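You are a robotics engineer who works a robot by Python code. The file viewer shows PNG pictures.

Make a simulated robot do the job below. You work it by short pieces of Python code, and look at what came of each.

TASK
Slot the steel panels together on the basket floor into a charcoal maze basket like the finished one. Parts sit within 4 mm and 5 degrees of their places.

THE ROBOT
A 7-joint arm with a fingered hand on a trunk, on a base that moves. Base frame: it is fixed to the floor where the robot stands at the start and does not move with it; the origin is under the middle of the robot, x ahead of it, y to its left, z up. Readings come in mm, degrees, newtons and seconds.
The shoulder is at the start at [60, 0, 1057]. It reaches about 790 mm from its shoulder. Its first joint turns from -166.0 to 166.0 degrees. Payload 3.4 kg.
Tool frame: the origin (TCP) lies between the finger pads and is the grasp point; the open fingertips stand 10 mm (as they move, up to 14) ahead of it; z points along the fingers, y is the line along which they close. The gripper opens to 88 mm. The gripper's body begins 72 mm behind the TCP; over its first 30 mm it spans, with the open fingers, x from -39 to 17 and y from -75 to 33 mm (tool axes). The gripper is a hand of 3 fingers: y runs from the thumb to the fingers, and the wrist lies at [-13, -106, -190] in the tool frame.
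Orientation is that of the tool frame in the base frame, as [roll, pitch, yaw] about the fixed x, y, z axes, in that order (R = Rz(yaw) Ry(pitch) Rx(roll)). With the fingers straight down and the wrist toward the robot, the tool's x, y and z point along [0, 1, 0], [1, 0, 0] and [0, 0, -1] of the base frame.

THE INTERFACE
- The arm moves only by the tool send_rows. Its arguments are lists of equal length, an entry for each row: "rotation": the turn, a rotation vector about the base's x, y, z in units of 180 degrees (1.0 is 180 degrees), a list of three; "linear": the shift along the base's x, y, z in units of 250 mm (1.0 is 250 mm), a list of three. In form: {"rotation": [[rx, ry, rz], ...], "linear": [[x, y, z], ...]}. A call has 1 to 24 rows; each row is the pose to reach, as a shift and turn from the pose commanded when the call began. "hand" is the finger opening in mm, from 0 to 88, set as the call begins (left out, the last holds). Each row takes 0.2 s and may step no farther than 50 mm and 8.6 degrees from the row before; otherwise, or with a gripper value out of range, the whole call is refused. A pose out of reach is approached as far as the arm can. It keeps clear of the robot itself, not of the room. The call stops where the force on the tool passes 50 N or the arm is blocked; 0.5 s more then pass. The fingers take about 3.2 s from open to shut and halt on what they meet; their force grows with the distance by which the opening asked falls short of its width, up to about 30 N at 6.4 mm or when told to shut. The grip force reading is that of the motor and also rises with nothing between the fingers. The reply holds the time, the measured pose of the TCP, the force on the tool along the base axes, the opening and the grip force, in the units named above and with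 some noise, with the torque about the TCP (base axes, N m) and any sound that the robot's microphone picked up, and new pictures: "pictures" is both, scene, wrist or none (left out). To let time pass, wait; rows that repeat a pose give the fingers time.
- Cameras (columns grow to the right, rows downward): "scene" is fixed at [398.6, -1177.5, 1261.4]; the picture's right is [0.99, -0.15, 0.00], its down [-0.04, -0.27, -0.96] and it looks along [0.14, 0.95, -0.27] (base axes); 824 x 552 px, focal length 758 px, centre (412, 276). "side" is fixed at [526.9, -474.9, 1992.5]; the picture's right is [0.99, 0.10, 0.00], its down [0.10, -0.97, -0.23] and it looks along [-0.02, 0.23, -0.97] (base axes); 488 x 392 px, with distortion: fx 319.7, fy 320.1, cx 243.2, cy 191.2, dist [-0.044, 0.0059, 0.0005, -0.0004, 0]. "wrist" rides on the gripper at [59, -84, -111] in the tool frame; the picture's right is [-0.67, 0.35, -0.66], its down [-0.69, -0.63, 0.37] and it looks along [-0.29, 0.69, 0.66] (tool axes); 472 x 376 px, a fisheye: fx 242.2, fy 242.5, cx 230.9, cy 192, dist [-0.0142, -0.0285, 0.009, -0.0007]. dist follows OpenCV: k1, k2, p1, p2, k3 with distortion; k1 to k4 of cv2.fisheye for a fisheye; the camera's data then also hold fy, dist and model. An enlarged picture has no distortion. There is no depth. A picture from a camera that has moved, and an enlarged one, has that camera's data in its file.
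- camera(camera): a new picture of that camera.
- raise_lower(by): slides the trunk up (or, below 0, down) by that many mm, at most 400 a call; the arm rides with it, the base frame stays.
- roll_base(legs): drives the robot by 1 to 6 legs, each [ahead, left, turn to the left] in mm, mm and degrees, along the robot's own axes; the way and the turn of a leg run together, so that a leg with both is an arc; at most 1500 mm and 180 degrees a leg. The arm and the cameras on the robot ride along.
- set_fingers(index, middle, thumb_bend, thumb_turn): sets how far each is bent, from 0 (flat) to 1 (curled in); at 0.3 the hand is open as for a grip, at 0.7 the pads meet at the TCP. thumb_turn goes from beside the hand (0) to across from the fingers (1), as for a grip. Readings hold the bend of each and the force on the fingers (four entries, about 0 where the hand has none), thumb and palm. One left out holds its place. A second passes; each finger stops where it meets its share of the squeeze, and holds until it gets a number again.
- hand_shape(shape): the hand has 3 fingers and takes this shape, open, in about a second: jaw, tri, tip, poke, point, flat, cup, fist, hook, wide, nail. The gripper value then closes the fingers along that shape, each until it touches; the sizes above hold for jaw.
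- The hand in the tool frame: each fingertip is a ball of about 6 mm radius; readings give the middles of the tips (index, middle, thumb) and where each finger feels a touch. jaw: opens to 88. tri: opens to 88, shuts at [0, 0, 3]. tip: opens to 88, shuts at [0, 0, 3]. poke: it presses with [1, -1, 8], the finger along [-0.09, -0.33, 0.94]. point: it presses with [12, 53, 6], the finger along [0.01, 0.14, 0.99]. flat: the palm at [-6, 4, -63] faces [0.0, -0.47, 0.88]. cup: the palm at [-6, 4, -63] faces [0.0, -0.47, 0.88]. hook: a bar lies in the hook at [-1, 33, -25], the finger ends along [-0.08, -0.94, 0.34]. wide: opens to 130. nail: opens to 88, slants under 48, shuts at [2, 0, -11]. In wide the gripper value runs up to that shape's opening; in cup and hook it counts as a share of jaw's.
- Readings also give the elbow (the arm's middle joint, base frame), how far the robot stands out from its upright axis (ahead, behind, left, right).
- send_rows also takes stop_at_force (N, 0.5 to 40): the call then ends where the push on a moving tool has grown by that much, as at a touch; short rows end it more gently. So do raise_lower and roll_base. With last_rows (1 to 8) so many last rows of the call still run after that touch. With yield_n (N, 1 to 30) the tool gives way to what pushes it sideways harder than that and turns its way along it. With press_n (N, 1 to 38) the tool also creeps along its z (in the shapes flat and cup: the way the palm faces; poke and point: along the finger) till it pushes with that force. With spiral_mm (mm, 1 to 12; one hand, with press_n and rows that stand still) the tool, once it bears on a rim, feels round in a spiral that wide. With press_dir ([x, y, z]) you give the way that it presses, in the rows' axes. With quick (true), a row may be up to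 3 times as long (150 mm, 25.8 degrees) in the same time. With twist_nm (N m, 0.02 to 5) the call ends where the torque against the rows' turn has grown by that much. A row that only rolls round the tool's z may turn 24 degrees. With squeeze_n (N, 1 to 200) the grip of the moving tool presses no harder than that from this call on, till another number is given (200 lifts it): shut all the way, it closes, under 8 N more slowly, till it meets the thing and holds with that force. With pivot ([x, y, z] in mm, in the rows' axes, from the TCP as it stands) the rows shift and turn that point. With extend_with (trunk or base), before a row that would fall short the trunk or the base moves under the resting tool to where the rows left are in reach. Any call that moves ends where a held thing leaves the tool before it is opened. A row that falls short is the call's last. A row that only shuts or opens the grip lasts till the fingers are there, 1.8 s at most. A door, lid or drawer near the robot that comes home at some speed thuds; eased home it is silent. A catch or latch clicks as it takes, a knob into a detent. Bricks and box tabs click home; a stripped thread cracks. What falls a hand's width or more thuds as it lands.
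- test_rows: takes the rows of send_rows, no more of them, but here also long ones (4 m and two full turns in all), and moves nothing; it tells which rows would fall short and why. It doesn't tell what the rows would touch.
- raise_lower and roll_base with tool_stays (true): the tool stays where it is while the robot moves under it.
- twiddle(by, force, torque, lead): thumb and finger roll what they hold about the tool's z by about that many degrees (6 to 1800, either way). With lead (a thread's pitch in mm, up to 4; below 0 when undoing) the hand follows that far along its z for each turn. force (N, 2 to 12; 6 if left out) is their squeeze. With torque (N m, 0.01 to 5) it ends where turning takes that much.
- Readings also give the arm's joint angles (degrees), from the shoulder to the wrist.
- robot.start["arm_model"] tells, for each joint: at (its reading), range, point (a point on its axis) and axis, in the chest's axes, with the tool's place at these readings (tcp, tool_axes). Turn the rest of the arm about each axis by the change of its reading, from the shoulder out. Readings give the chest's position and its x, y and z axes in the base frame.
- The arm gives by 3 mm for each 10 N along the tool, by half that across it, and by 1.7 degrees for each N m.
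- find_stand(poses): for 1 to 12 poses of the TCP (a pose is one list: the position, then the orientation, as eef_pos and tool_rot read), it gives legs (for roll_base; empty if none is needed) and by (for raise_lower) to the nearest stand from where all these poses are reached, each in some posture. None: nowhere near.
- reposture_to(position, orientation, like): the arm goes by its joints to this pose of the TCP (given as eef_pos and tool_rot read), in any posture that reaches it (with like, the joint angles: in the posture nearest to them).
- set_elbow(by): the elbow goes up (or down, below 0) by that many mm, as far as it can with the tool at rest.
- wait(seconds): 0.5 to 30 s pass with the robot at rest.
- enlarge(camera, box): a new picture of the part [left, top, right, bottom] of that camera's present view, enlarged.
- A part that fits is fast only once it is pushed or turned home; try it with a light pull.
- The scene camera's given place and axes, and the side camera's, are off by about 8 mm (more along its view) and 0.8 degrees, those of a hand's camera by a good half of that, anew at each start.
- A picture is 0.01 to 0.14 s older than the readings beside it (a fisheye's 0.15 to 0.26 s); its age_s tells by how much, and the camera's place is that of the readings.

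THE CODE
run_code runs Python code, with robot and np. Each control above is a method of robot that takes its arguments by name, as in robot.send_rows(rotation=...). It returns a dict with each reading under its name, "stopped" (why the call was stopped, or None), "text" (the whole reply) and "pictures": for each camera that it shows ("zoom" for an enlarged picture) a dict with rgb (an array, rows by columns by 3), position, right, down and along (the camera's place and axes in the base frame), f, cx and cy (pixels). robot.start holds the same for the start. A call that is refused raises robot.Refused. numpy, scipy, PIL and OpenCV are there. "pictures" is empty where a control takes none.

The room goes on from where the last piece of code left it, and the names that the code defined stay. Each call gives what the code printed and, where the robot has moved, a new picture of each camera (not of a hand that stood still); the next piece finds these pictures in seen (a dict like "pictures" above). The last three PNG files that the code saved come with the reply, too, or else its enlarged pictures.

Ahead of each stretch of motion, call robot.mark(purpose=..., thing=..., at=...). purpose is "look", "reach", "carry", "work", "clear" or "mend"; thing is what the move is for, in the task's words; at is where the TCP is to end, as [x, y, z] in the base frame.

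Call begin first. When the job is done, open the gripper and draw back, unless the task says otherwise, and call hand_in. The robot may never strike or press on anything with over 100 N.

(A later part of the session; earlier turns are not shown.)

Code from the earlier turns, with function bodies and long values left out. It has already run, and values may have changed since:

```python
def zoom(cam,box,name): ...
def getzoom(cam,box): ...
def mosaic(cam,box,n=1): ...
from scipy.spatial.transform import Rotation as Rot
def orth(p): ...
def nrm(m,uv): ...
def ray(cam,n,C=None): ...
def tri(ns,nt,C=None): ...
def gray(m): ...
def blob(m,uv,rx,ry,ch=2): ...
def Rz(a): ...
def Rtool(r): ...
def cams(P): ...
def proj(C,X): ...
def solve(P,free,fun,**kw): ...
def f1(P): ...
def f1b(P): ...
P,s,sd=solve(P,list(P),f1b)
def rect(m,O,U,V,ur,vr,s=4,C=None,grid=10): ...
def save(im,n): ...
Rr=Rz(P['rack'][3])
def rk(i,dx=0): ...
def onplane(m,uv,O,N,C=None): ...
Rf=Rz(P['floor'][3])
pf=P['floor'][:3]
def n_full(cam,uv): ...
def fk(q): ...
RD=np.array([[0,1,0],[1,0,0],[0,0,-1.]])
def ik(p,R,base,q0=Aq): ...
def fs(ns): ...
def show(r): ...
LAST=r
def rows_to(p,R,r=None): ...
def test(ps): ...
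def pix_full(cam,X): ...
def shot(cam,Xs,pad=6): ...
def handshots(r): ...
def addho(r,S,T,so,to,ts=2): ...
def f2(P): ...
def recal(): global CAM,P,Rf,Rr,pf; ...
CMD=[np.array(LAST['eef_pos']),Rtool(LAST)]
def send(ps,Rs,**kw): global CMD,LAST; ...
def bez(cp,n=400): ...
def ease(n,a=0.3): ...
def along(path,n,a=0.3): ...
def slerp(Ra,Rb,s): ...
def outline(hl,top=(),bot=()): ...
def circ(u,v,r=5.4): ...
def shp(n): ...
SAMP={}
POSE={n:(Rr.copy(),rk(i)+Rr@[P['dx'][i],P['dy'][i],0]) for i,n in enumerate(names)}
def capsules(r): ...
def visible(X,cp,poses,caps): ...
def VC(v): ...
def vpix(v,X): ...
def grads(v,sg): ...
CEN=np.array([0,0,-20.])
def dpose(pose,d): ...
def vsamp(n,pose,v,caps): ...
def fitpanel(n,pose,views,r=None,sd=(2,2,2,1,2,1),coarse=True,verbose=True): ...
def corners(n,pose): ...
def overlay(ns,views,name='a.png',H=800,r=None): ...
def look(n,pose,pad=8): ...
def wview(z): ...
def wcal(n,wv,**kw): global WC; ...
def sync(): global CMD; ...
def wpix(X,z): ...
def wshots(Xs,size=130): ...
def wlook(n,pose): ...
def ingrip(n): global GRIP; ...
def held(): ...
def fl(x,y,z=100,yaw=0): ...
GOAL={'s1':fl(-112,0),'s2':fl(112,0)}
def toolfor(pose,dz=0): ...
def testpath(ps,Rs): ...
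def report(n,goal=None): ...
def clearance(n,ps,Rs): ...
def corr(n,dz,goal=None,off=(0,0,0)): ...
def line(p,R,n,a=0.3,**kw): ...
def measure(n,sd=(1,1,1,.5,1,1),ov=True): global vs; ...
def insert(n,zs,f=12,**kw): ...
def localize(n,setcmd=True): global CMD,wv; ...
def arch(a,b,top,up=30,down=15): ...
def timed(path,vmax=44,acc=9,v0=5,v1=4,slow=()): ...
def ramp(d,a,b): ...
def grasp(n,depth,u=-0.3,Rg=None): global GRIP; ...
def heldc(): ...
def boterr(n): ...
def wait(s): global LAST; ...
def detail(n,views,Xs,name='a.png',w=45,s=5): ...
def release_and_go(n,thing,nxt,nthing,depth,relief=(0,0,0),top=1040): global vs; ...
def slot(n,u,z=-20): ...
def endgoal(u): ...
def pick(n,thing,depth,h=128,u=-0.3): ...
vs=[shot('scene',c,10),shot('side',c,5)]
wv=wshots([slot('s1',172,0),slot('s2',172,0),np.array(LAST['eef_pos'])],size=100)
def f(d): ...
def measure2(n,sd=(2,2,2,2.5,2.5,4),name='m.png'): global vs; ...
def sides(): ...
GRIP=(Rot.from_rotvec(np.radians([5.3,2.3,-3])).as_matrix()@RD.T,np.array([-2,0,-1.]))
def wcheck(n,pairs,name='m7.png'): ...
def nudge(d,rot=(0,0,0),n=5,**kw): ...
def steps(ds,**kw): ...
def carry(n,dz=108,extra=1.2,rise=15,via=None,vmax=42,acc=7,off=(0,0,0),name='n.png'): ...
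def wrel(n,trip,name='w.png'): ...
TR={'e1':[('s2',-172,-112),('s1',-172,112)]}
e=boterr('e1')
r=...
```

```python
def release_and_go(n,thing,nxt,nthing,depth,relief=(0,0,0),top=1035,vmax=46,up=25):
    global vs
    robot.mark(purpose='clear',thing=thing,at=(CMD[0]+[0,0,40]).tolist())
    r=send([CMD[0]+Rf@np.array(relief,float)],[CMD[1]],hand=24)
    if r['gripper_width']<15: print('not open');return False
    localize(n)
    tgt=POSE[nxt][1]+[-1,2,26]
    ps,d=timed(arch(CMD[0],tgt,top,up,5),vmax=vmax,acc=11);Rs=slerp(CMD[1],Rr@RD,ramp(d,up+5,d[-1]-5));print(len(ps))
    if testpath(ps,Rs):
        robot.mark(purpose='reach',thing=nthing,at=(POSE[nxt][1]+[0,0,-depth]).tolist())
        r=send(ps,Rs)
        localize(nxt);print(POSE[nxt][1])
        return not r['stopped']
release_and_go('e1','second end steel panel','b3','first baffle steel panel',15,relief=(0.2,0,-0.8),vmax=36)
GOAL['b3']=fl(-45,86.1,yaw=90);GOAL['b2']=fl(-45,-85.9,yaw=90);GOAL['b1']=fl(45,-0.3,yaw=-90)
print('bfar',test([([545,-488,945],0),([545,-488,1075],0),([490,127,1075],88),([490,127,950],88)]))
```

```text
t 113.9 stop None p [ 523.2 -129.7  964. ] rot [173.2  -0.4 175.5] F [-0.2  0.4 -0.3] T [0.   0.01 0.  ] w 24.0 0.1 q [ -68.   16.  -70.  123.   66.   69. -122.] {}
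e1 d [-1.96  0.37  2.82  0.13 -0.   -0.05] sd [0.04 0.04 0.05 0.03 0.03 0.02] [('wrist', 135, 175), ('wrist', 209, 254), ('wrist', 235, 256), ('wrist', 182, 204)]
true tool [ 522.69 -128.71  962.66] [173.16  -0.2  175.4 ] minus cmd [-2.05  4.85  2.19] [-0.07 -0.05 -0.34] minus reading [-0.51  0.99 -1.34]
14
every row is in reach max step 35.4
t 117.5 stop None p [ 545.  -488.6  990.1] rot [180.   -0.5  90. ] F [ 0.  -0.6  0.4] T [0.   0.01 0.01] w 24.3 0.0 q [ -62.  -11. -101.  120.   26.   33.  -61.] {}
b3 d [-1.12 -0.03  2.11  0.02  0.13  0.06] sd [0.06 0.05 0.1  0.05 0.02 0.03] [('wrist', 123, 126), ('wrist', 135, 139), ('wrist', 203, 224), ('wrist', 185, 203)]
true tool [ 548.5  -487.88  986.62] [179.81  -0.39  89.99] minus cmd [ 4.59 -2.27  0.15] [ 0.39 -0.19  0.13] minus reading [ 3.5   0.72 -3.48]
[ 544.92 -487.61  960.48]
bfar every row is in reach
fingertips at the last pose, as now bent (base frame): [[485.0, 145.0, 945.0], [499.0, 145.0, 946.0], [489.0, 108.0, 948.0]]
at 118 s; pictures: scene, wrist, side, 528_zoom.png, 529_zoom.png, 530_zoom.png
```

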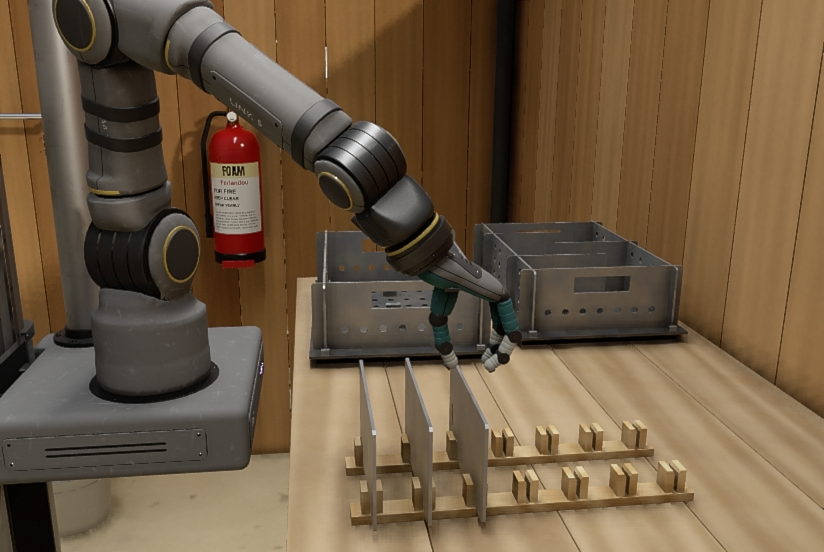

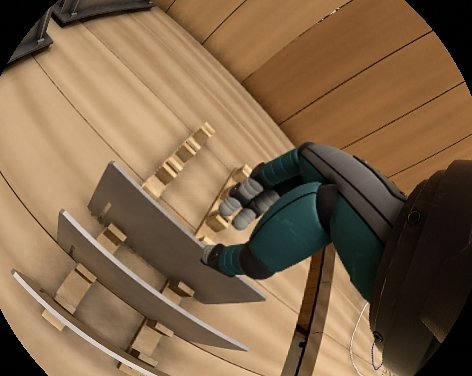

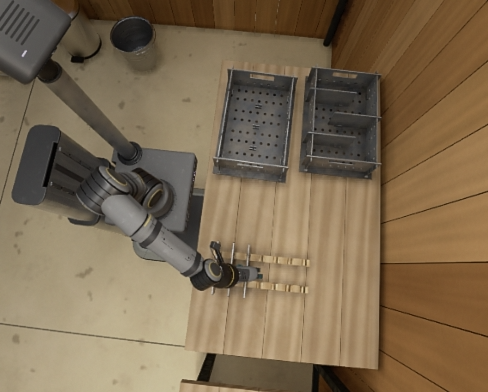

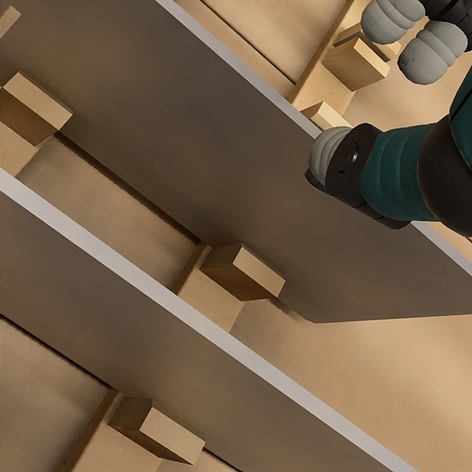

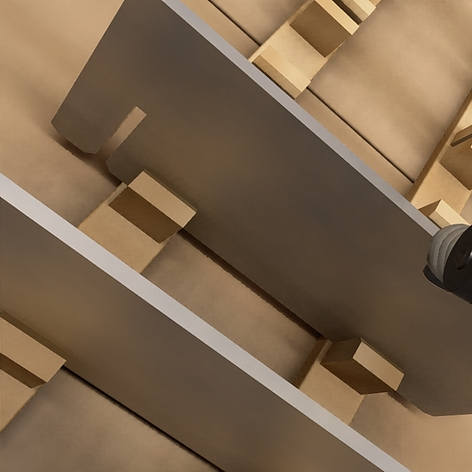

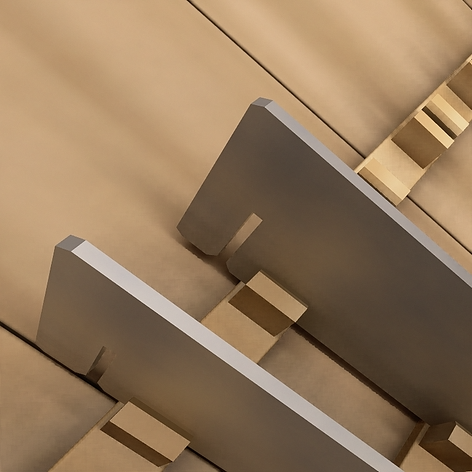

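```python
def carry(n,dz=108,extra=1.2,rise=15,via=None,vmax=42,acc=7,off=(0,0,0),name='n.png'):
    keep=POSE[n];POSE[n]=dpose(keep,np.array([0,0,0,0,extra,0.]));p,R=corr(n,dz,off=off);POSE[n]=keep
    a=CMD[0];m1=a+(p-a)*0.3+[0,0,rise] if via is None else np.array(via,float);m2=a+(p-a)*0.95+[0,0,rise]
    ps,d=timed(bez([a,m1,m2,p]),vmax=vmax,acc=acc,v0=3,v1=2)
    x=np.minimum(1,np.arange(1,len(ps)+1)/(len(ps)-1));Rs=slerp(CMD[1],R,x*x*(3-2*x));print(len(ps))
    sh=np.array(LAST['eef_pos'])-CMD[0]
    if testpath(ps,Rs) and clearance(n,ps+sh,Rs)>5:
        r=send(ps,Rs);print(r['fingertips'])
        measure2(n,sd=(2,2,2,1,1.5,1.5),name=name);return not r['stopped']
TR['b3']=[('s1',86,67)];TR['b2']=[('s1',-86,67)];TR['b1']=[('s2',0,67)]
if pick('b3','first baffle steel panel',15,u=-1.4):
    if carry('b3',extra=1.2,vmax=42,acc=7,off=(-6,0,0),name='p1.png'):
        e=wrel('b3',TR['b3'],'p2.png')
```

```text
t 119.0 stop None p [ 541.  -488.1  948. ] rot [-180.    0.   90.] F [ 0.8  0.1 -0.6] T [0.02 0.   0.02] w 24.3 0.1 q [ -71.  -18. -109.  124.   20.   24.  -60.] {}
t 120.6 stop None p [ 542.2 -488.1  948.2] rot [-180.    0.   90.] F [0.5 0.  0.1] T [-0.04 -0.03  0.03] w 0.0 29.7 q [ -71.  -18. -109.  124.   20.   24.  -60.] {}
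[[5.2, 3.5, 2.3], [-7.9, 2.1, 3.5], [-0.4, -5.5, 1.9]] [18.9, 9.1, 0.1, 0.0, 27.6, 0.1] [[5.4, 0.1, 3.4], [-7.9, -0.4, 3.1], [0.4, -3.2, 1.9]]
in hand [  0.49   2.72 -12.28] [0.01 0.05 0.14]
t 122.6 stop None p [ 539.8 -488.  1076.6] rot [-179.6    0.    90. ] F [ 0.7 -0.6 -3.4] T [-0.01  0.01  0.  ] w 0.0 30.1 q [-29. -12. -65. 110.  16.  47. -48.] {}
[[5.2, 3.5, 2.3], [-9.2, 3.4, 3.2], [-0.4, -5.5, 1.9]] [18.0, 9.2, 0.0, 0.1, 27.1, 0.0]
b3 d [-2.87 -0.15 -0.52 -1.3   2.11 -0.8 ] sd [0.04 0.13 0.06 0.04 0.02 0.01] [('scene', 256, 275), ('side', 224, 251)]
in hand [  0.79   0.58 -11.74] [ 2.13 -1.24  0.95]
b3 rot err [ -2.97   0.95 -88.8 ]
  z -100 (-45, array([  25.42, -659.19,  119.98])) (67, array([ 135.06, -547.24,  117.51]))
  z 0 (-45, array([  29.76, -656.9 ,  119.86])) (67, array([ 139.41, -544.95,  117.39]))
21
every row is in reach max step 40.1
clear [49. 47. 45. 44. 45. 48. 57. 73. 46. 25. 24. 23. 23. 22. 20. 18. 16. 14. 12. 10.  8.]
t 128.0 stop None p [ 484.9  127.1 1066. ] rot [176.6  -1.4 178.5] F [ 0.  -0.6 -4.5] T [ 0.01 -0.03  0.05] w 0.0 30.1 q [-65.  17. -24.  90.  46.  54. -67.] {}
[[4.8, 2.3, 2.9], [-9.2, 3.4, 3.2], [-0.4, -5.5, 1.9]]
b3 d [-3.86  0.13  0.89  0.29  2.56  0.77] sd [0.5  0.06 0.12 0.07 0.27 0.38] [('scene', 305, 341), ('side', 54, 67)]
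b3 d [-0.01 -0.    0.01  0.    0.02  0.01] sd [0.5  0.06 0.1  0.06 0.27 0.37] [('scene', 305, 341), ('side', 54, 67)]
in hand [  0.9   -2.35 -12.73] [ 4.71 -0.91  0.2 ]
b3 rot err [-1.32  0.48  0.41]
  z -100 (-45, array([ -5.82,  -5.18, 108.77])) (67, array([ -5.82,  -5.97, 109.72]))
  z 0 (-45, array([ -4.99,  -2.88, 108.74])) (67, array([ -4.98,  -3.67, 109.69]))
s1 d [-0.31 -3.76  3.05  0.06  0.09  0.17] sd [0.16 1.47 3.49 0.4  0.07 0.08] [('wrist', 99, 200)]
  HANDCAM b3 bottom vs s1 slot [-5.36 -2.42  6.46] top [-4.71  0.04  6.42]
at 128 s; pictures: scene, wrist, side, a.png, p1.png, p2.png
```

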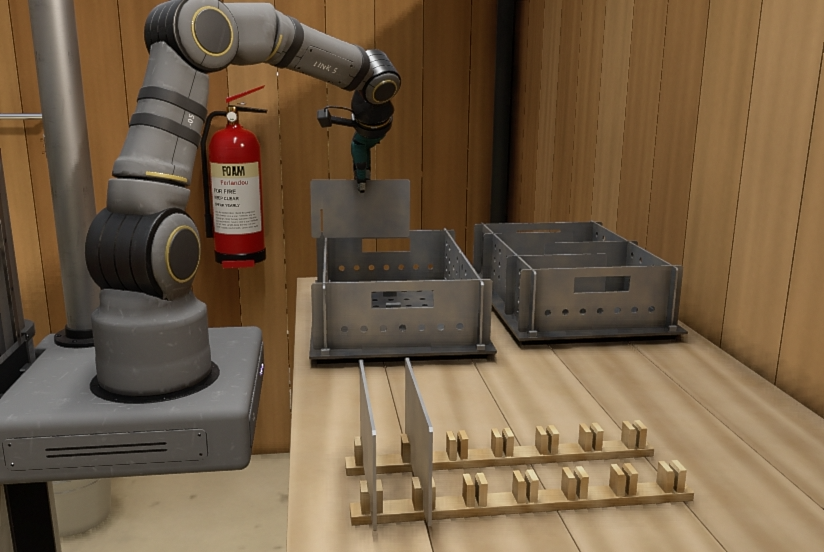

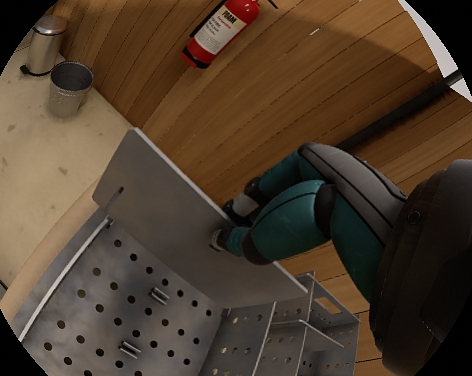

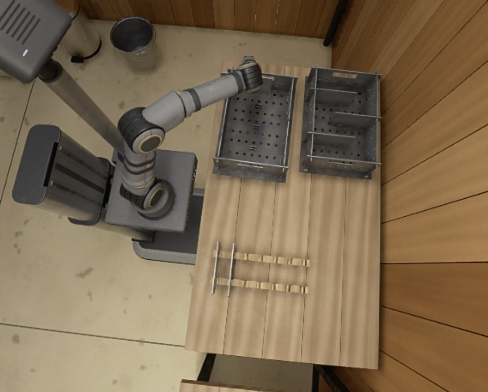

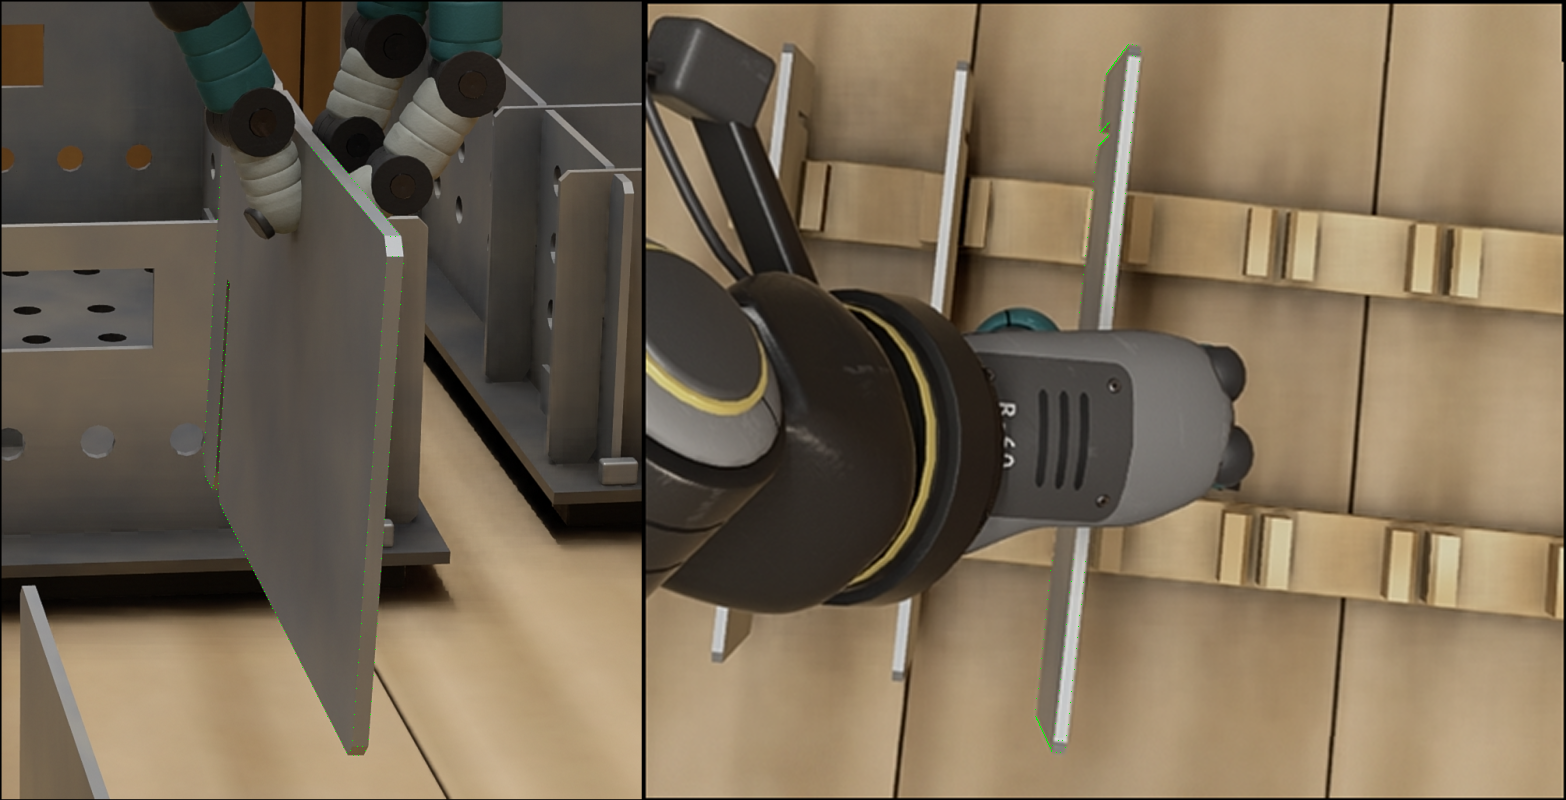

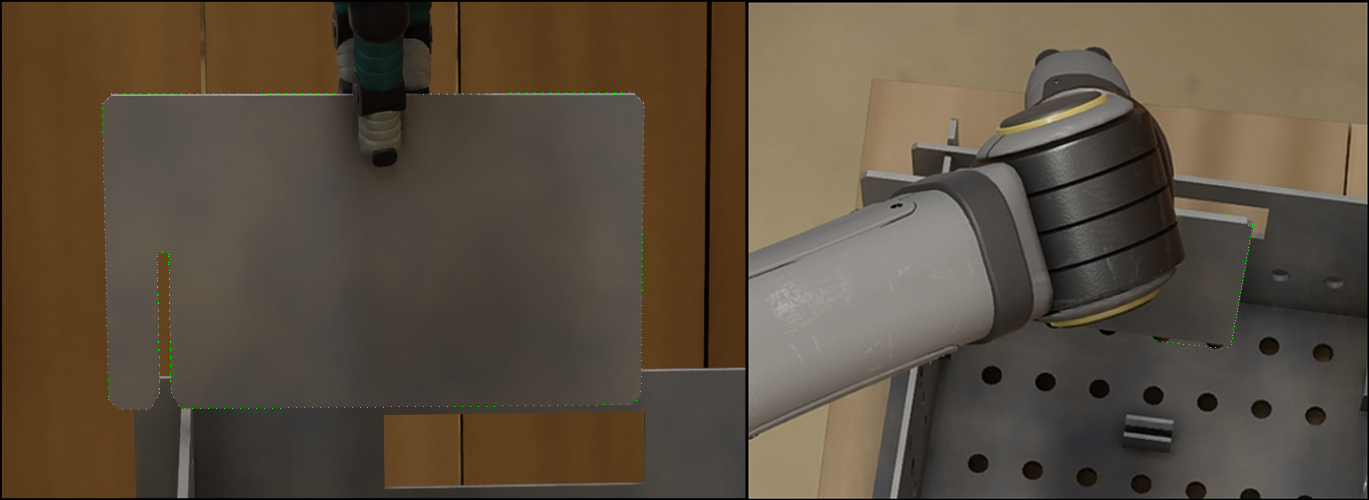

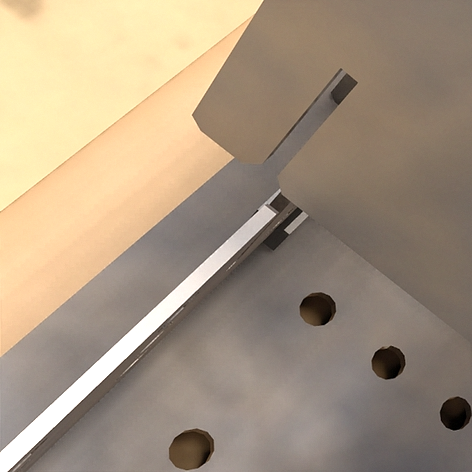

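```python
SEATED=['s1','s2','e1','e2']
FX=[];FT=[]
for l in [circ(28*j,y) for j in range(-3,4) for y in np.r_[P['rows'],-P['rows']]]+[np.array([(-135,-200.3),(135,-200.3),(135,200.3),(-135,200.3)])]:
    for a,b in zip(l,np.roll(l,-1,0)):
        L=np.linalg.norm(b-a);c=max(1,int(L/5))
        for t in (np.arange(c)+0.5)/c: FX.append([*(a+(b-a)*t),0]);FT.append([*((b-a)/L),0])
FX=np.array(FX)@Rf.T+pf;FT=np.array(FT)@Rf.T
def vsamp(n,pose,v,caps):
    X,T=SAMP[shp(n)];W=X@pose[0].T+pose[1]
    if n=='w': ok=visible(X+WO,pose[0].T@(VC(v)[1]-pose[1])+WO,POSE,caps)
    else: ok=visible(W,VC(v)[1],{**POSE,n:pose},caps)
    q=vpix(v,W);t=vpix(v,W+0.2*T@pose[0].T)-q;tl=np.linalg.norm(t,axis=1);t/=tl[:,None]+1e-12
    H,Wd=v['rgb'].shape[:2];ok&=(q[:,0]>8)&(q[:,1]>8)&(q[:,0]<Wd-9)&(q[:,1]<H-9)&(((W-VC(v)[1])@VC(v)[0][2])>20)
    return X[ok],q[ok],np.c_[-t[ok,1],t[ok,0]]
def wmeasure(n,name=None):
    global WO,wv
    wv=[wview(getzoom('wrist',[x,y,x+s,y+s])) for x,y,s in ((70,115,130),(130,200,130),(205,215,130),(30,215,130),(110,266,110))]
    WO=wv[0]['C'][1]-CEN
    SAMP['w']=(np.vstack([FX]+[SAMP[shp(m)][0]@POSE[m][0].T+POSE[m][1] for m in SEATED])-WO,np.vstack([FT]+[SAMP[shp(m)][1]@POSE[m][0].T for m in SEATED]))
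    pw=fitpanel('w',(np.eye(3),WO),wv,sd=(2,2,2,.3,.3,.3));Q=pw[0].T
    Rc,pc=wv[0]['C'];C=(Rc@Q.T,Q@(pc-pw[1])+WO)
    for w in wv: w['C']=C
    POSE[n]=fitpanel(n,POSE[n],wv[:3],sd=(2,1.5,1.5,.7,1.5,1.5));POSE[n]=fitpanel(n,POSE[n],wv[:3],sd=(.7,.7,.7,.4,.5,.5),verbose=False)
    print('HANDCAM',end=' ');report(n);ingrip(n)
    if name:
        ims=[];caps=capsules(LAST)
        for v in (wv[0],wv[2],wv[3]):
            im=np.clip(v['rgb']*1.3,0,255).astype(np.uint8)
            for m,po,col in ((n,POSE[n],(0,255,0)),('w',(np.eye(3),WO),(255,0,0))):
                for q in np.round(vsamp(m,po,v,caps)[1]).astype(int): im[q[1],q[0]]=col
            ims.append(im)
        save(np.hstack(ims),name)
wmeasure('b3','p3.png')
```

```text
w d [-0.88 -0.87  3.39 -0.07  0.1   0.06] sd [0.12 0.29 0.14 0.05 0.03 0.02] [('wrist', 89, 166), ('wrist', 166, 188), ('wrist', 157, 198), ('wrist', 474, 670), ('wrist', 390, 414)]
b3 d [ 1.24 -0.48 -1.25 -0.1  -1.17 -0.2 ] sd [0.08 0.06 0.09 0.05 0.04 0.05] [('wrist', 146, 167), ('wrist', 76, 79), ('wrist', 86, 97)]
HANDCAM b3 rot err [-0.14  0.39  0.21]
  z -100 (-45, array([ -5.23,  -2.48, 107.55])) (67, array([ -5.23,  -2.88, 108.3 ]))
  z 0 (-45, array([ -4.56,  -2.23, 107.54])) (67, array([ -4.56,  -2.63, 108.3 ]))
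in hand [  0.43  -1.63 -11.42] [ 3.54 -1.03  0.38]
at 128 s; pictures: p3.png
```

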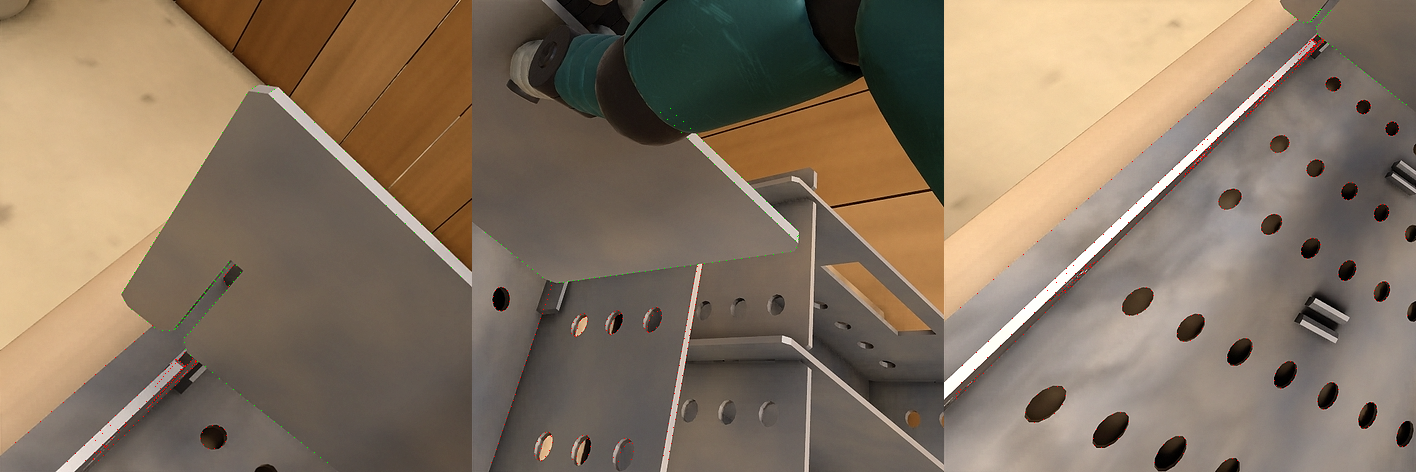

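```python
def wm(n,name='p4.png'):
    POSE[n]=held();wmeasure(n,name);return boterr(n)
r=nudge((-0.5,3.2,-6.5),n=5)
e=wm('b3')
if abs(e[1,1]-0.5)<1.8:
    r=nudge((0,0.4-e[1,1],-13),n=5,stop_at_force=3.5)
    e=wm('b3')
```

```text
t 129.3 stop None p [ 482.9  130.  1058.5] rot [176.7  -1.4 178.6] F [ 0.   0.  -3.7] T [0.02 0.01 0.01] w 0.0 30.5 q [-64.  17. -24.  90.  46.  53. -67.] {}
w d [ 0.12  1.57  2.14 -0.18  0.06  0.04] sd [0.11 0.29 0.13 0.05 0.02 0.02] [('wrist', 92, 180), ('wrist', 163, 182), ('wrist', 164, 198), ('wrist', 472, 664), ('wrist', 367, 393)]
b3 d [-1.8  -0.95  1.71  0.2  -0.05 -0.08] sd [0.08 0.06 0.09 0.05 0.04 0.05] [('wrist', 147, 167), ('wrist', 74, 80), ('wrist', 85, 101)]
HANDCAM b3 rot err [-0.2   0.58  0.23]
  z -100 (-45, array([ -6.64,  -1.52, 101.61])) (67, array([ -6.64,  -1.96, 102.75]))
  z 0 (-45, array([ -5.63,  -1.17, 101.61])) (67, array([ -5.62,  -1.62, 102.75]))
in hand [ -0.54  -3.34 -13.26] [ 3.49 -0.83  0.47]
at 129 s; pictures: scene, wrist, side, p4.png
```

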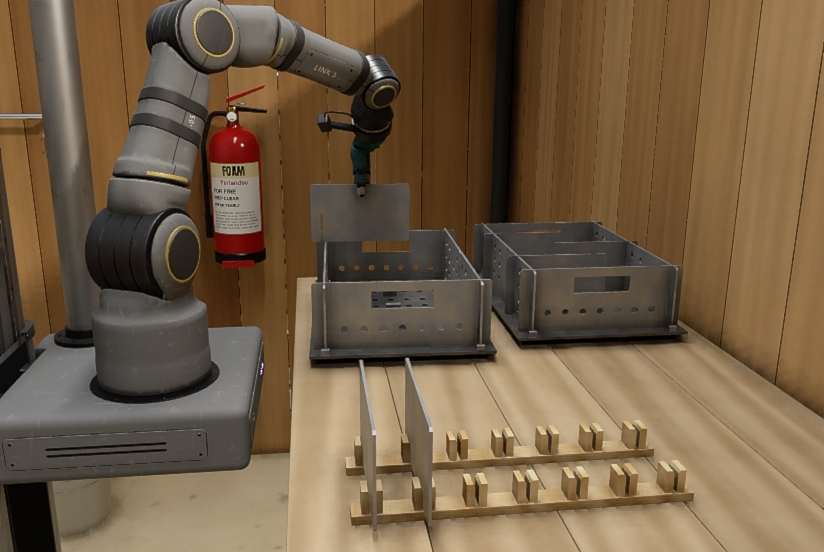

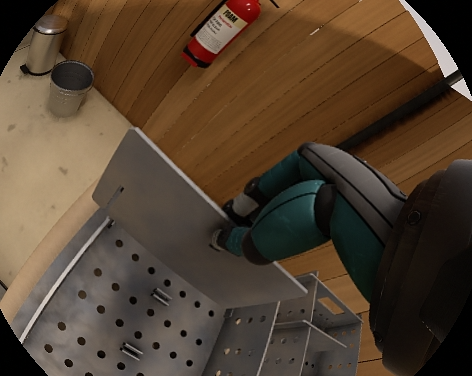

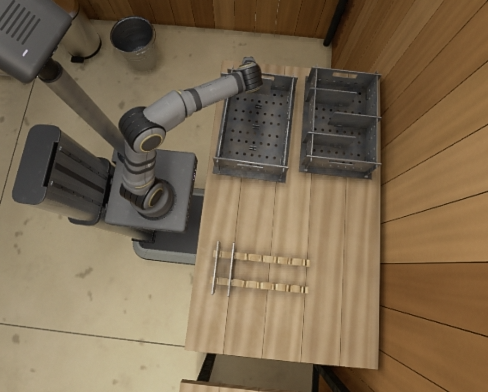

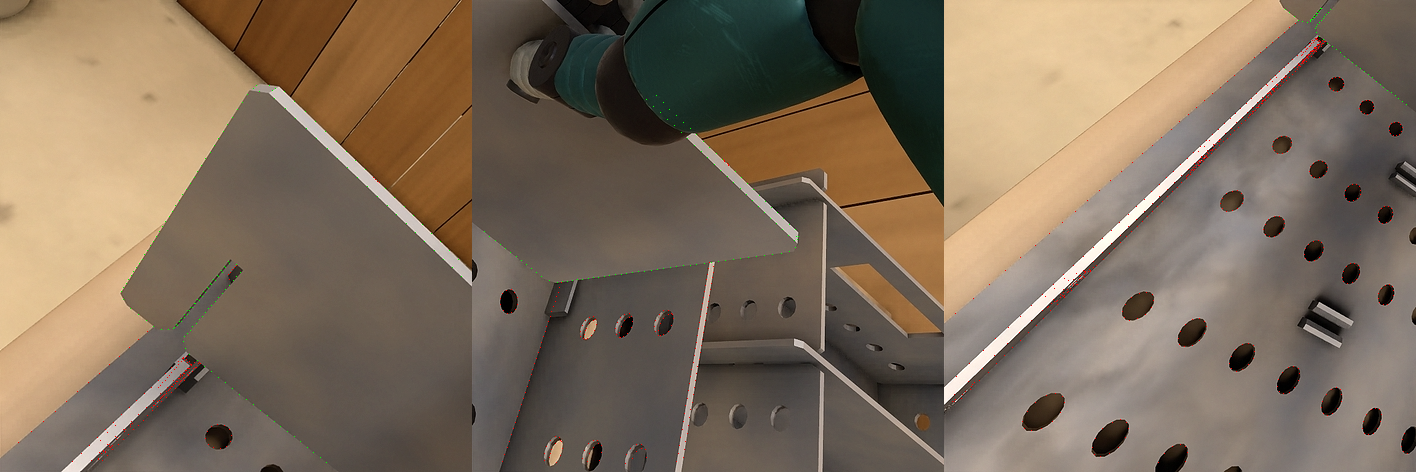

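```python
r=steps([(0,1.0,-0.7),(0.2,1.9,-2.5),(0.3,2.0,-6),(0.4,2.0,-10),(0.5,1.9,-13.5),(0.5,1.9,-15)],stop_at_force=3.5)
e=wm('b3')
if not r['stopped'] and e[1,2]<91 and abs(e[1,1])<1.2:
    top=Rf.T@(POSE['b3'][1]-GOAL['b3'][1])
    r=nudge((-e[1,0]-0.2,-top[1]*0.7,53-e[1,2]),n=9,stop_at_force=3.5)
    e=wm('b3')
```

```text
t 130.8 stop None p [ 485.5  130.7 1044.5] rot [176.7  -1.5 178.5] F [ 0.4 -0.5 -3.5] T [-0.03 -0.01  0.02] w 0.0 30.6 q [-64.  18. -23.  92.  48.  51. -69.] {}
w d [ 0.56 -0.05  1.11 -0.07  0.07 -0.03] sd [0.1  0.27 0.13 0.05 0.02 0.02] [('wrist', 109, 204), ('wrist', 164, 177), ('wrist', 180, 247), ('wrist', 446, 606), ('wrist', 327, 337)]
b3 d [ 0.93  0.82  1.07 -0.34  0.05  0.06] sd [0.07 0.06 0.09 0.05 0.04 0.05] [('wrist', 144, 167), ('wrist', 75, 80), ('wrist', 84, 99)]
HANDCAM b3 rot err [-0.25  0.34  0.19]
  z -100 (-45, array([-4.56,  0.11, 88.87])) (67, array([-4.56, -0.27, 89.54]))
  z 0 (-45, array([-3.97,  0.54, 88.87])) (67, array([-3.96,  0.17, 89.54]))
in hand [  0.41  -2.32 -14.25] [ 3.54 -1.17  0.4 ]
t 133.3 stop None p [ 489.3  130.6 1007.9] rot [176.7  -1.  179. ] F [-1.1 -0.2 -3.9] T [ 0.03  0.02 -0.01] w 0.0 30.3 q [-62.  21. -21.  95.  52.  47. -76.] {}
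w d [ 0.97  0.44  3.7  -0.06  0.15 -0.08] sd [0.07 0.17 0.09 0.04 0.02 0.01] [('wrist', 210, 260), ('wrist', 112, 121), ('wrist', 245, 290), ('wrist', 385, 468), ('wrist', 233, 233)]
b3 d [ 0.58  0.48 -0.76  0.55 -0.65  0.6 ] sd [0.07 0.06 0.09 0.06 0.04 0.05] [('wrist', 115, 125), ('wrist', 76, 82), ('wrist', 84, 97)]
HANDCAM b3 rot err [0.41 0.4  1.29]
  z -100 (-45, array([-1.26,  2.49, 51.47])) (67, array([-1.23, -0.03, 52.24]))
  z 0 (-45, array([-0.56,  1.79, 51.47])) (67, array([-0.53, -0.73, 52.23]))
in hand [  0.68  -2.02 -13.47] [ 2.89 -0.6  -0.19]
at 133 s; pictures: scene, wrist, side, p4.png
```

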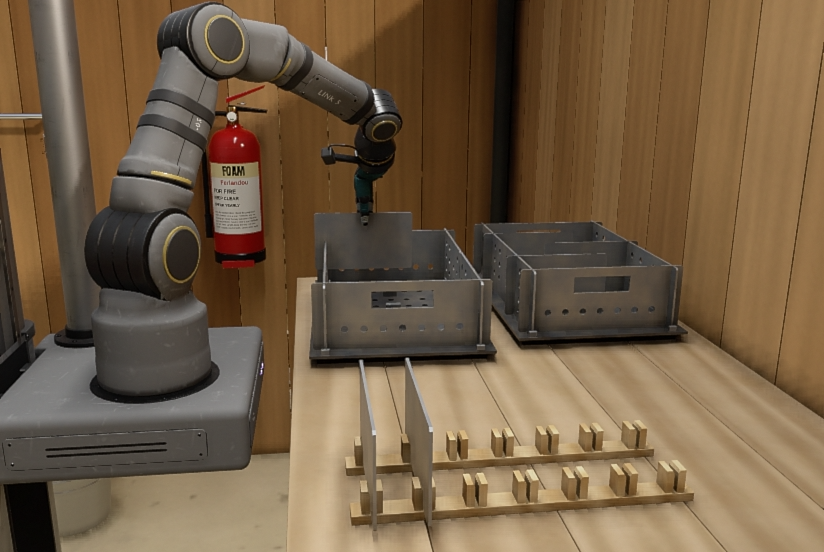

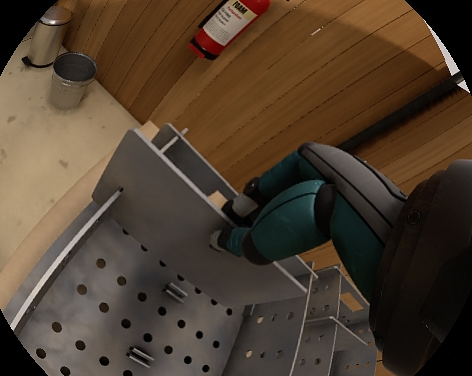

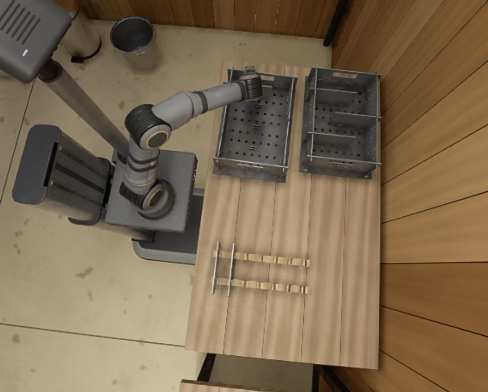

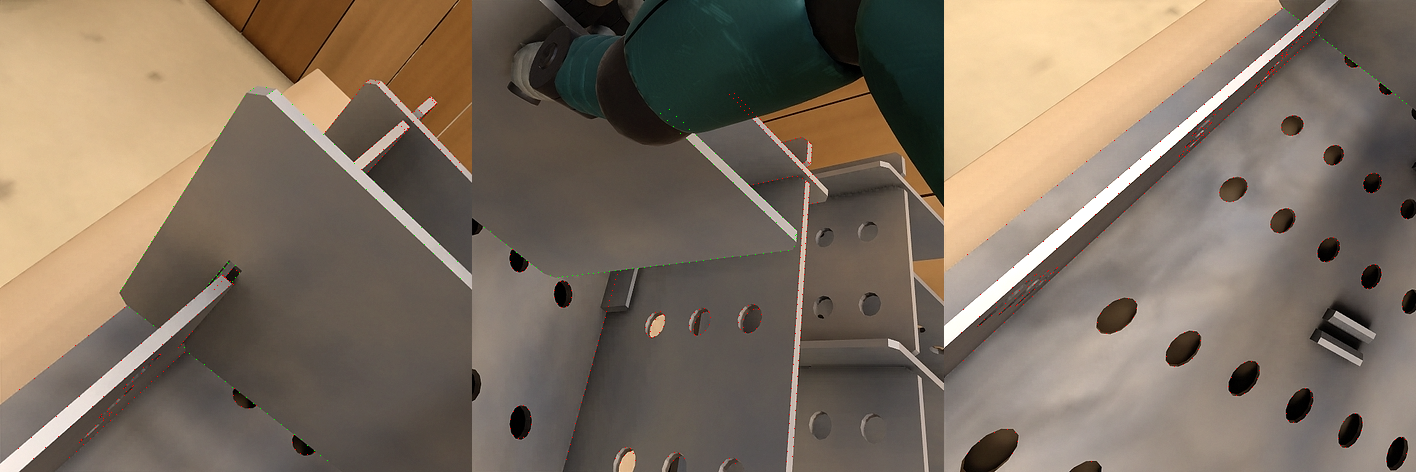

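```python
def steps(ds,rot=(0,0,0),**kw):
    a=CMD[0].copy();Rn=Rot.from_rotvec(np.radians(Rf@np.array(rot,float))).as_matrix()@CMD[1]
    return send([a+Rf@np.array(d,float) for d in ds],slerp(CMD[1],Rn,np.minimum(1,np.arange(1,len(ds)+1)/(len(ds)*0.7))),**kw)
def griperr(n): return Rf.T@(POSE[n][0]@[0,0,-17]+POSE[n][1]-GOAL[n][1]+[0,0,17])
def yawerr(n): return np.degrees(Rot.from_matrix(POSE[n][0]@GOAL[n][0].T).as_rotvec())[2]
def toclip(n):
    e=boterr(n);g=griperr(n);dx=-e[1,0]*0.85;h=e[:,2].mean()-20
    ds=[(dx*0.8,-g[1]*.3,-1.3),(dx,-g[1]*.6,-4.3),(dx,-g[1],-8),(dx,-g[1],-12)]+[(dx+(-g[0]-dx)*s,-g[1],-12-(h-12)*s) for s in (0.23,0.47,0.7,0.9,1)]
    r=steps(ds,rot=(0,0,-0.5*yawerr(n)),stop_at_force=6);return r,wm(n)
def seat(n):
    e=boterr(n);g=griperr(n);h=e[:,2].mean()+2.2;dy=-e[0,1]*0.5
    r=steps([(-g[0]*.5,dy*0.8,-1.5),(-g[0]*.5,dy,-4.5),(-g[0]*.5,dy,-8.5),(-g[0]*.5,dy,-13),(-g[0]*.5,dy,-h+4.5),(-g[0]*.5,dy,-h+1.5),(-g[0]*.5,dy,-h)],stop_at_force=8);return r,wm(n)
r,e=toclip('b3')
if not r['stopped'] and np.abs(e[:,:2]).max()<2 and e[:,2].max()<24:
    r,e=seat('b3')
```

```text
time_s: 134.9
eef_pos: [491.4, 129.1, 998.6]
tool_rot: [176.6, -1.3, 178.1]
force: [-0.1, 0.1, -4.7]
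wrist_torque: [0.01, 0.0, 0.02]
gripper_width: 0.0
grasp_force: 30.1
shape: jaw
bend: [0.71, 0.71, 0.69, 1.0]
finger forces: [18.8, 9.2, 0.1, 0.0, 27.5, 0.1]
fingertips: [[4.8, 2.3, 2.9], [-9.2, 3.4, 3.2], [-0.8, -6.4, 1.9]]
touch: [[5.9, -1.2, 2.6], [-9.6, 0.3, 3.3], [-0.7, -2.9, 1.7]]
joint angles: [-60.9, 21.5, -20.1, 95.8, 53.2, 46.1, -76.7]
elbow: [275.0, -173.9, 1287.8]
joints allow a turn about the tool's z of: [70.0, -80.0]
trunk travel left (down, up): [-531.0, 59.0]
robot x, y, heading: [143.3, -276.1, -0.6]
stands out: [405.0, 270.0, 447.0, 273.0]
chest position: [144.6, -275.3, 1056.7]
chest axes: [[1.0, -0.0096, 0.0003], [0.0096, 1.0, -0.0014], [-0.0002, 0.0014, 1.0]]
stopped in row 6: the force on the tool changed by as much as was asked; the commanded pose now lies on the row's line, as far along as the tool got
t 134.9 stop stopped in row 6: the force on the tool changed by as much as was asked; the commanded pose now lies on the row's line, as far along as the tool got p [491.4 129.1 998.6] rot [176.6  -1.3 178.1] F [-0.1  0.1 -4.7] T [0.01 0.   0.02] w 0.0 30.1 q [-61.  22. -20.  96.  53.  46. -77.] {}
w d [ 3.15 -0.87  7.27 -0.04  0.78 -0.03] sd [0.11 0.26 0.17 0.06 0.03 0.02] [('wrist', 123, 270), ('wrist', 51, 86), ('wrist', 184, 313), ('wrist', 286, 427), ('wrist', 148, 196)]
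b3 d [ 1.22  1.   -4.25 -0.67  0.06  0.58] sd [0.07 0.06 0.09 0.05 0.04 0.05] [('wrist', 113, 129), ('wrist', 74, 83), ('wrist', 85, 95)]
HANDCAM b3 rot err [0.46 0.02 0.96]
  z -100 (-45, array([ 0.28,  2.17, 38.23])) (67, array([ 0.3 ,  0.29, 38.27]))
  z 0 (-45, array([ 0.33,  1.36, 38.23])) (67, array([ 0.34, -0.52, 38.27]))
in hand [ 1.87 -1.   -9.14] [ 2.95 -1.25 -0.79]
at 135 s; pictures: scene, wrist, side, p4.png
```

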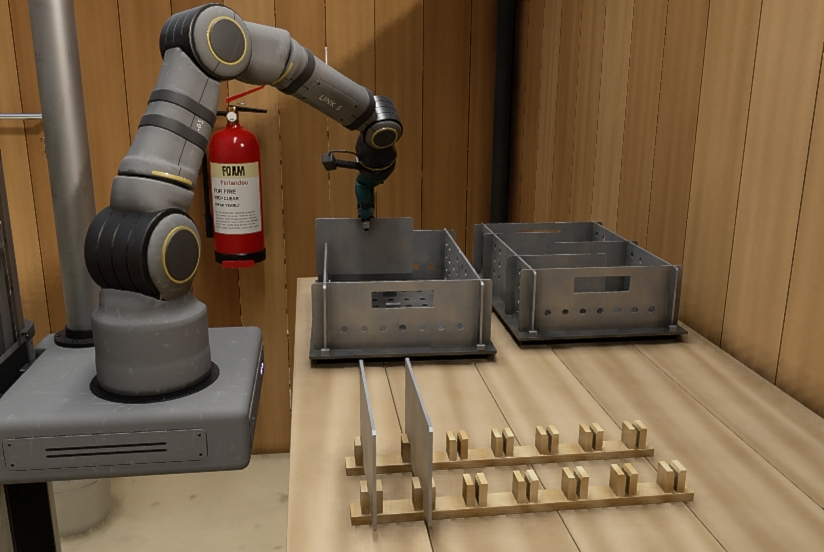

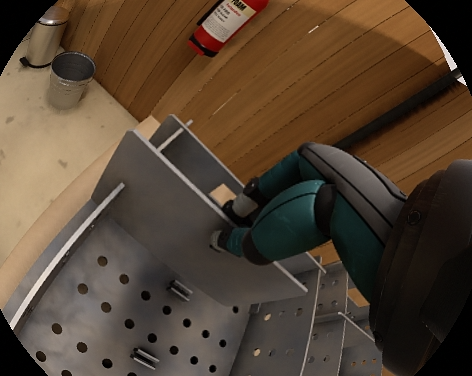

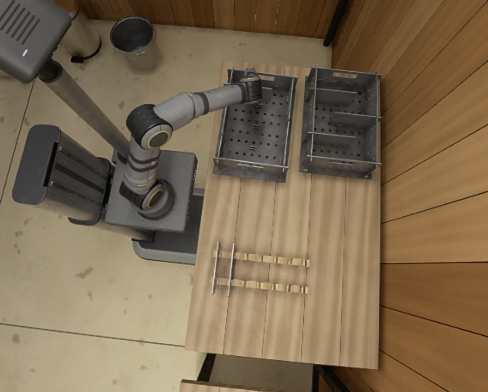

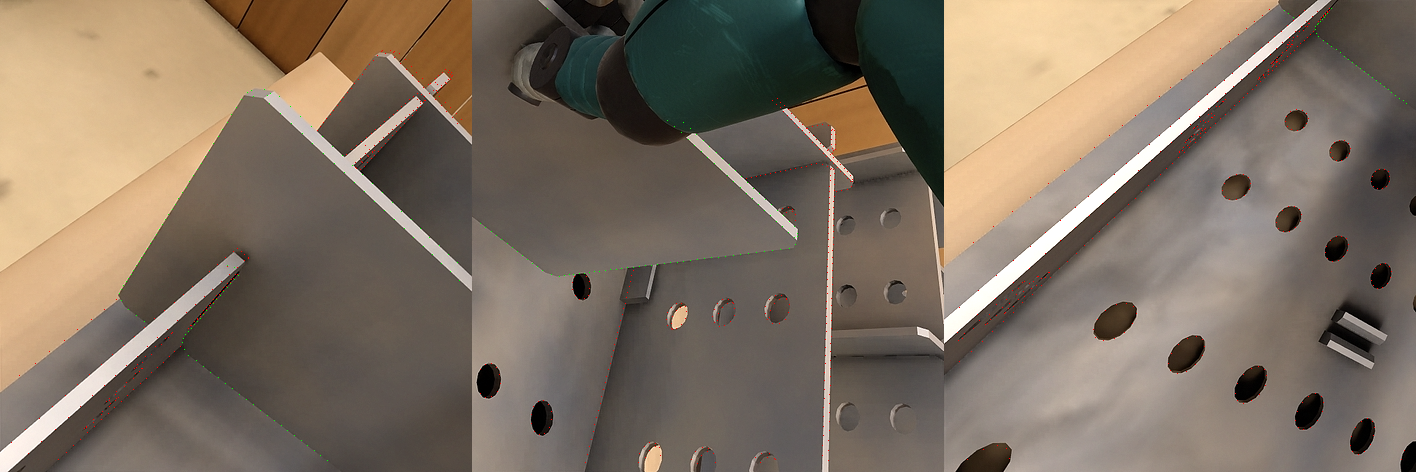

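```python
GRIP=(GRIP[0],np.array([0.7,-2,-13.4]))
vs=look('b3',held(),12)
POSE['b3']=fitpanel('b3',held(),vs,sd=(1,1.5,2,.7,.3,.3));report('b3');ingrip('b3')
detail('b3',vs[:1],[[0,67,-55],[0,80,-5],[0,-80,-5]],name='p5.png',w=50,s=4)
wz=wshots([slot('s1',86,-25)],size=80);save(np.clip(wz[0]['rgb']*1.5,0,255).astype(np.uint8),'p6.png')
```

```text
b3 d [ 0.53  0.49 -0.7   0.36  0.05 -0.31] sd [0.52 0.06 0.13 0.07 0.16 0.33] [('scene', 248, 343), ('side', 47, 61)]
b3 rot err [0.41 0.38 0.65]
  z -100 (-45, array([ 0.56,  1.13, 41.42])) (67, array([ 0.57, -0.15, 42.16]))
  z 0 (-45, array([ 1.23,  0.42, 41.41])) (67, array([ 1.24, -0.86, 42.16]))
in hand [  1.05  -1.5  -12.67] [ 2.99 -0.91 -0.47]
at 135 s; pictures: p5.png, p6.png
```

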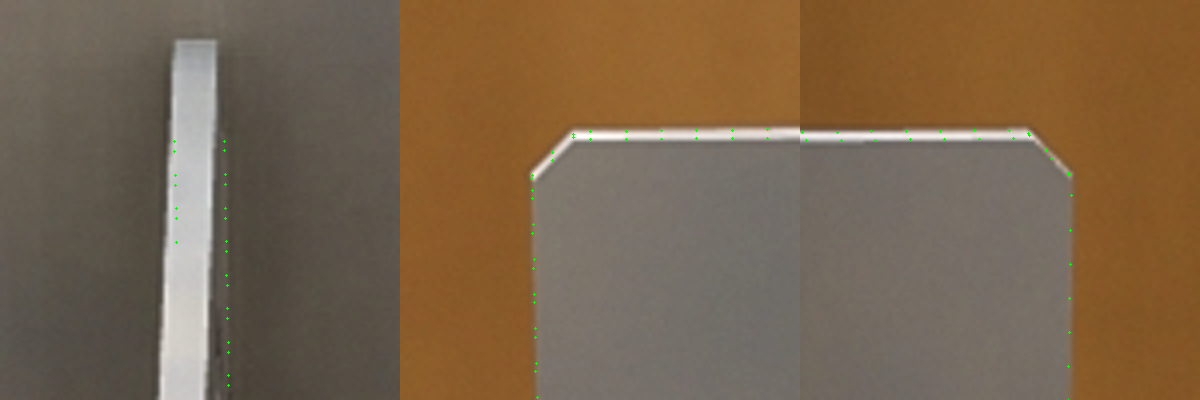

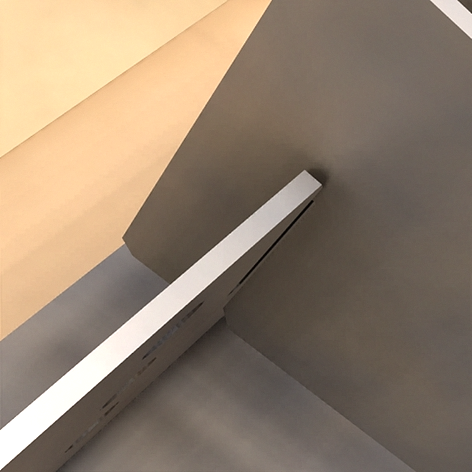

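```python
r=steps([(-0.9,0,-1),(-1.5,-0.1,-4),(-1.6,-0.2,-8.5),(-1.6,-0.2,-13),(-1.6,-0.2,-17.5),(-1.6,-0.2,-20.5),(-1.6,-0.2,-22)],stop_at_force=9)
e=wm('b3');print(griperr('b3'))
def seat(n):
    e=boterr(n);g=griperr(n);h=e[:,2].mean()+2.2;dy=-e[0,1]*0.5
    bias=0.4*(Rf.T@GOAL[n][0])[0,1];dx=(bias-g[0])*0.8
    r=steps([(dx,dy*0.8,-1.5),(dx,dy,-4.5),(dx,dy,-8.5),(dx,dy,-13),(dx,dy,-h+4.5),(dx,dy,-h+1.5),(dx,dy,-h)],stop_at_force=9);return r,wm(n)
if not r['stopped'] and np.abs(e[:,:2]).max()<2.2 and e[:,2].max()<24:
    r,e=seat('b3')
```

```text
t 136.7 stop None p [490.5 127.9 978.6] rot [176.6  -1.4 178.3] F [ 0.3  0.5 -4. ] T [ 0.01  0.04 -0.01] w 0.0 30.0 q [-60.  23. -19.  98.  56.  44. -80.] {}
w d [ 0.36  0.58  1.51 -0.22  0.02 -0.08] sd [0.07 0.21 0.13 0.06 0.02 0.01] [('wrist', 175, 267), ('wrist', 89, 90), ('wrist', 130, 164), ('wrist', 318, 386), ('wrist', 164, 165)]
b3 d [ 0.08  0.31  0.38 -0.14  0.1  -1.2 ] sd [0.08 0.06 0.09 0.05 0.04 0.05] [('wrist', 111, 113), ('wrist', 71, 81), ('wrist', 85, 95)]
HANDCAM b3 rot err [ 0.3   0.35 -0.35]
  z -100 (-45, array([-0.55, -0.97, 21.83])) (67, array([-0.54, -0.29, 22.51]))
  z 0 (-45, array([ 0.05, -1.5 , 21.83])) (67, array([ 0.06, -0.82, 22.5 ]))
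in hand [  1.42  -1.37 -13.03] [ 3.09 -1.08  0.73]
[-0.05 -1.14 22.1 ]
time_s: 139.1
eef_pos: [489.1, 130.2, 957.8]
tool_rot: [176.6, -1.4, 178.4]
force: [0.8, -0.2, -2.3]
wrist_torque: [0.03, -0.04, 0.0]
gripper_width: 0.0
grasp_force: 29.9
shape: jaw
bend: [0.71, 0.71, 0.69, 1.0]
finger forces: [19.0, 9.9, 0.0, 0.1, 28.8, 0.1]
fingertips: [[4.8, 2.3, 2.9], [-9.2, 3.4, 3.2], [-0.2, -7.0, 1.9]]
touch: [[5.9, -0.1, 3.3], [-9.6, -0.1, 3.6], [-0.2, -3.1, 1.7]]
joint angles: [-58.6, 24.7, -16.8, 99.2, 58.6, 41.5, -83.9]
elbow: [287.8, -165.8, 1283.3]
joints allow a turn about the tool's z of: [60.0, -90.0]
trunk travel left (down, up): [-531.0, 59.0]
robot x, y, heading: [143.3, -276.1, -0.6]
stands out: [400.0, 270.0, 447.0, 273.0]
chest position: [144.8, -275.5, 1056.6]
chest axes: [[1.0, -0.0096, 0.0], [0.0096, 1.0, -0.0012], [0.0, 0.0012, 1.0]]
stopped in row 7: the force on the tool changed by as much as was asked; the commanded pose now lies on the row's line, as far along as the tool got
t 139.1 stop stopped in row 7: the force on the tool changed by as much as was asked; the commanded pose now lies on the row's line, as far along as the tool got p [489.1 130.2 957.8] rot [176.6  -1.4 178.4] F [ 0.8 -0.2 -2.3] T [ 0.03 -0.04  0.  ] w 0.0 29.9 q [-59.  25. -17.  99.  59.  42. -84.] {}
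w d [ 0.09  0.4   2.9  -0.23  0.01 -0.07] sd [0.07 0.21 0.15 0.06 0.03 0.01] [('wrist', 199, 300), ('wrist', 68, 70), ('wrist', 135, 181), ('wrist', 268, 317), ('wrist', 134, 139)]
b3 d [-1.   -1.18 -1.02 -0.17  0.38  0.62] sd [0.08 0.06 0.1  0.05 0.05 0.05] [('wrist', 103, 105), ('wrist', 65, 80), ('wrist', 78, 98)]
HANDCAM b3 rot err [-0.08  0.17  0.38]
  z -100 (-45, array([-0.62,  0.3 ,  0.13])) (67, array([-0.62, -0.44,  0.47]))
  z 0 (-45, array([-0.32,  0.45,  0.13])) (67, array([-0.32, -0.29,  0.47]))
in hand [  0.29  -2.3  -12.09] [ 3.48 -1.23  0.1 ]
at 139 s; pictures: scene, wrist, side, p4.png
```

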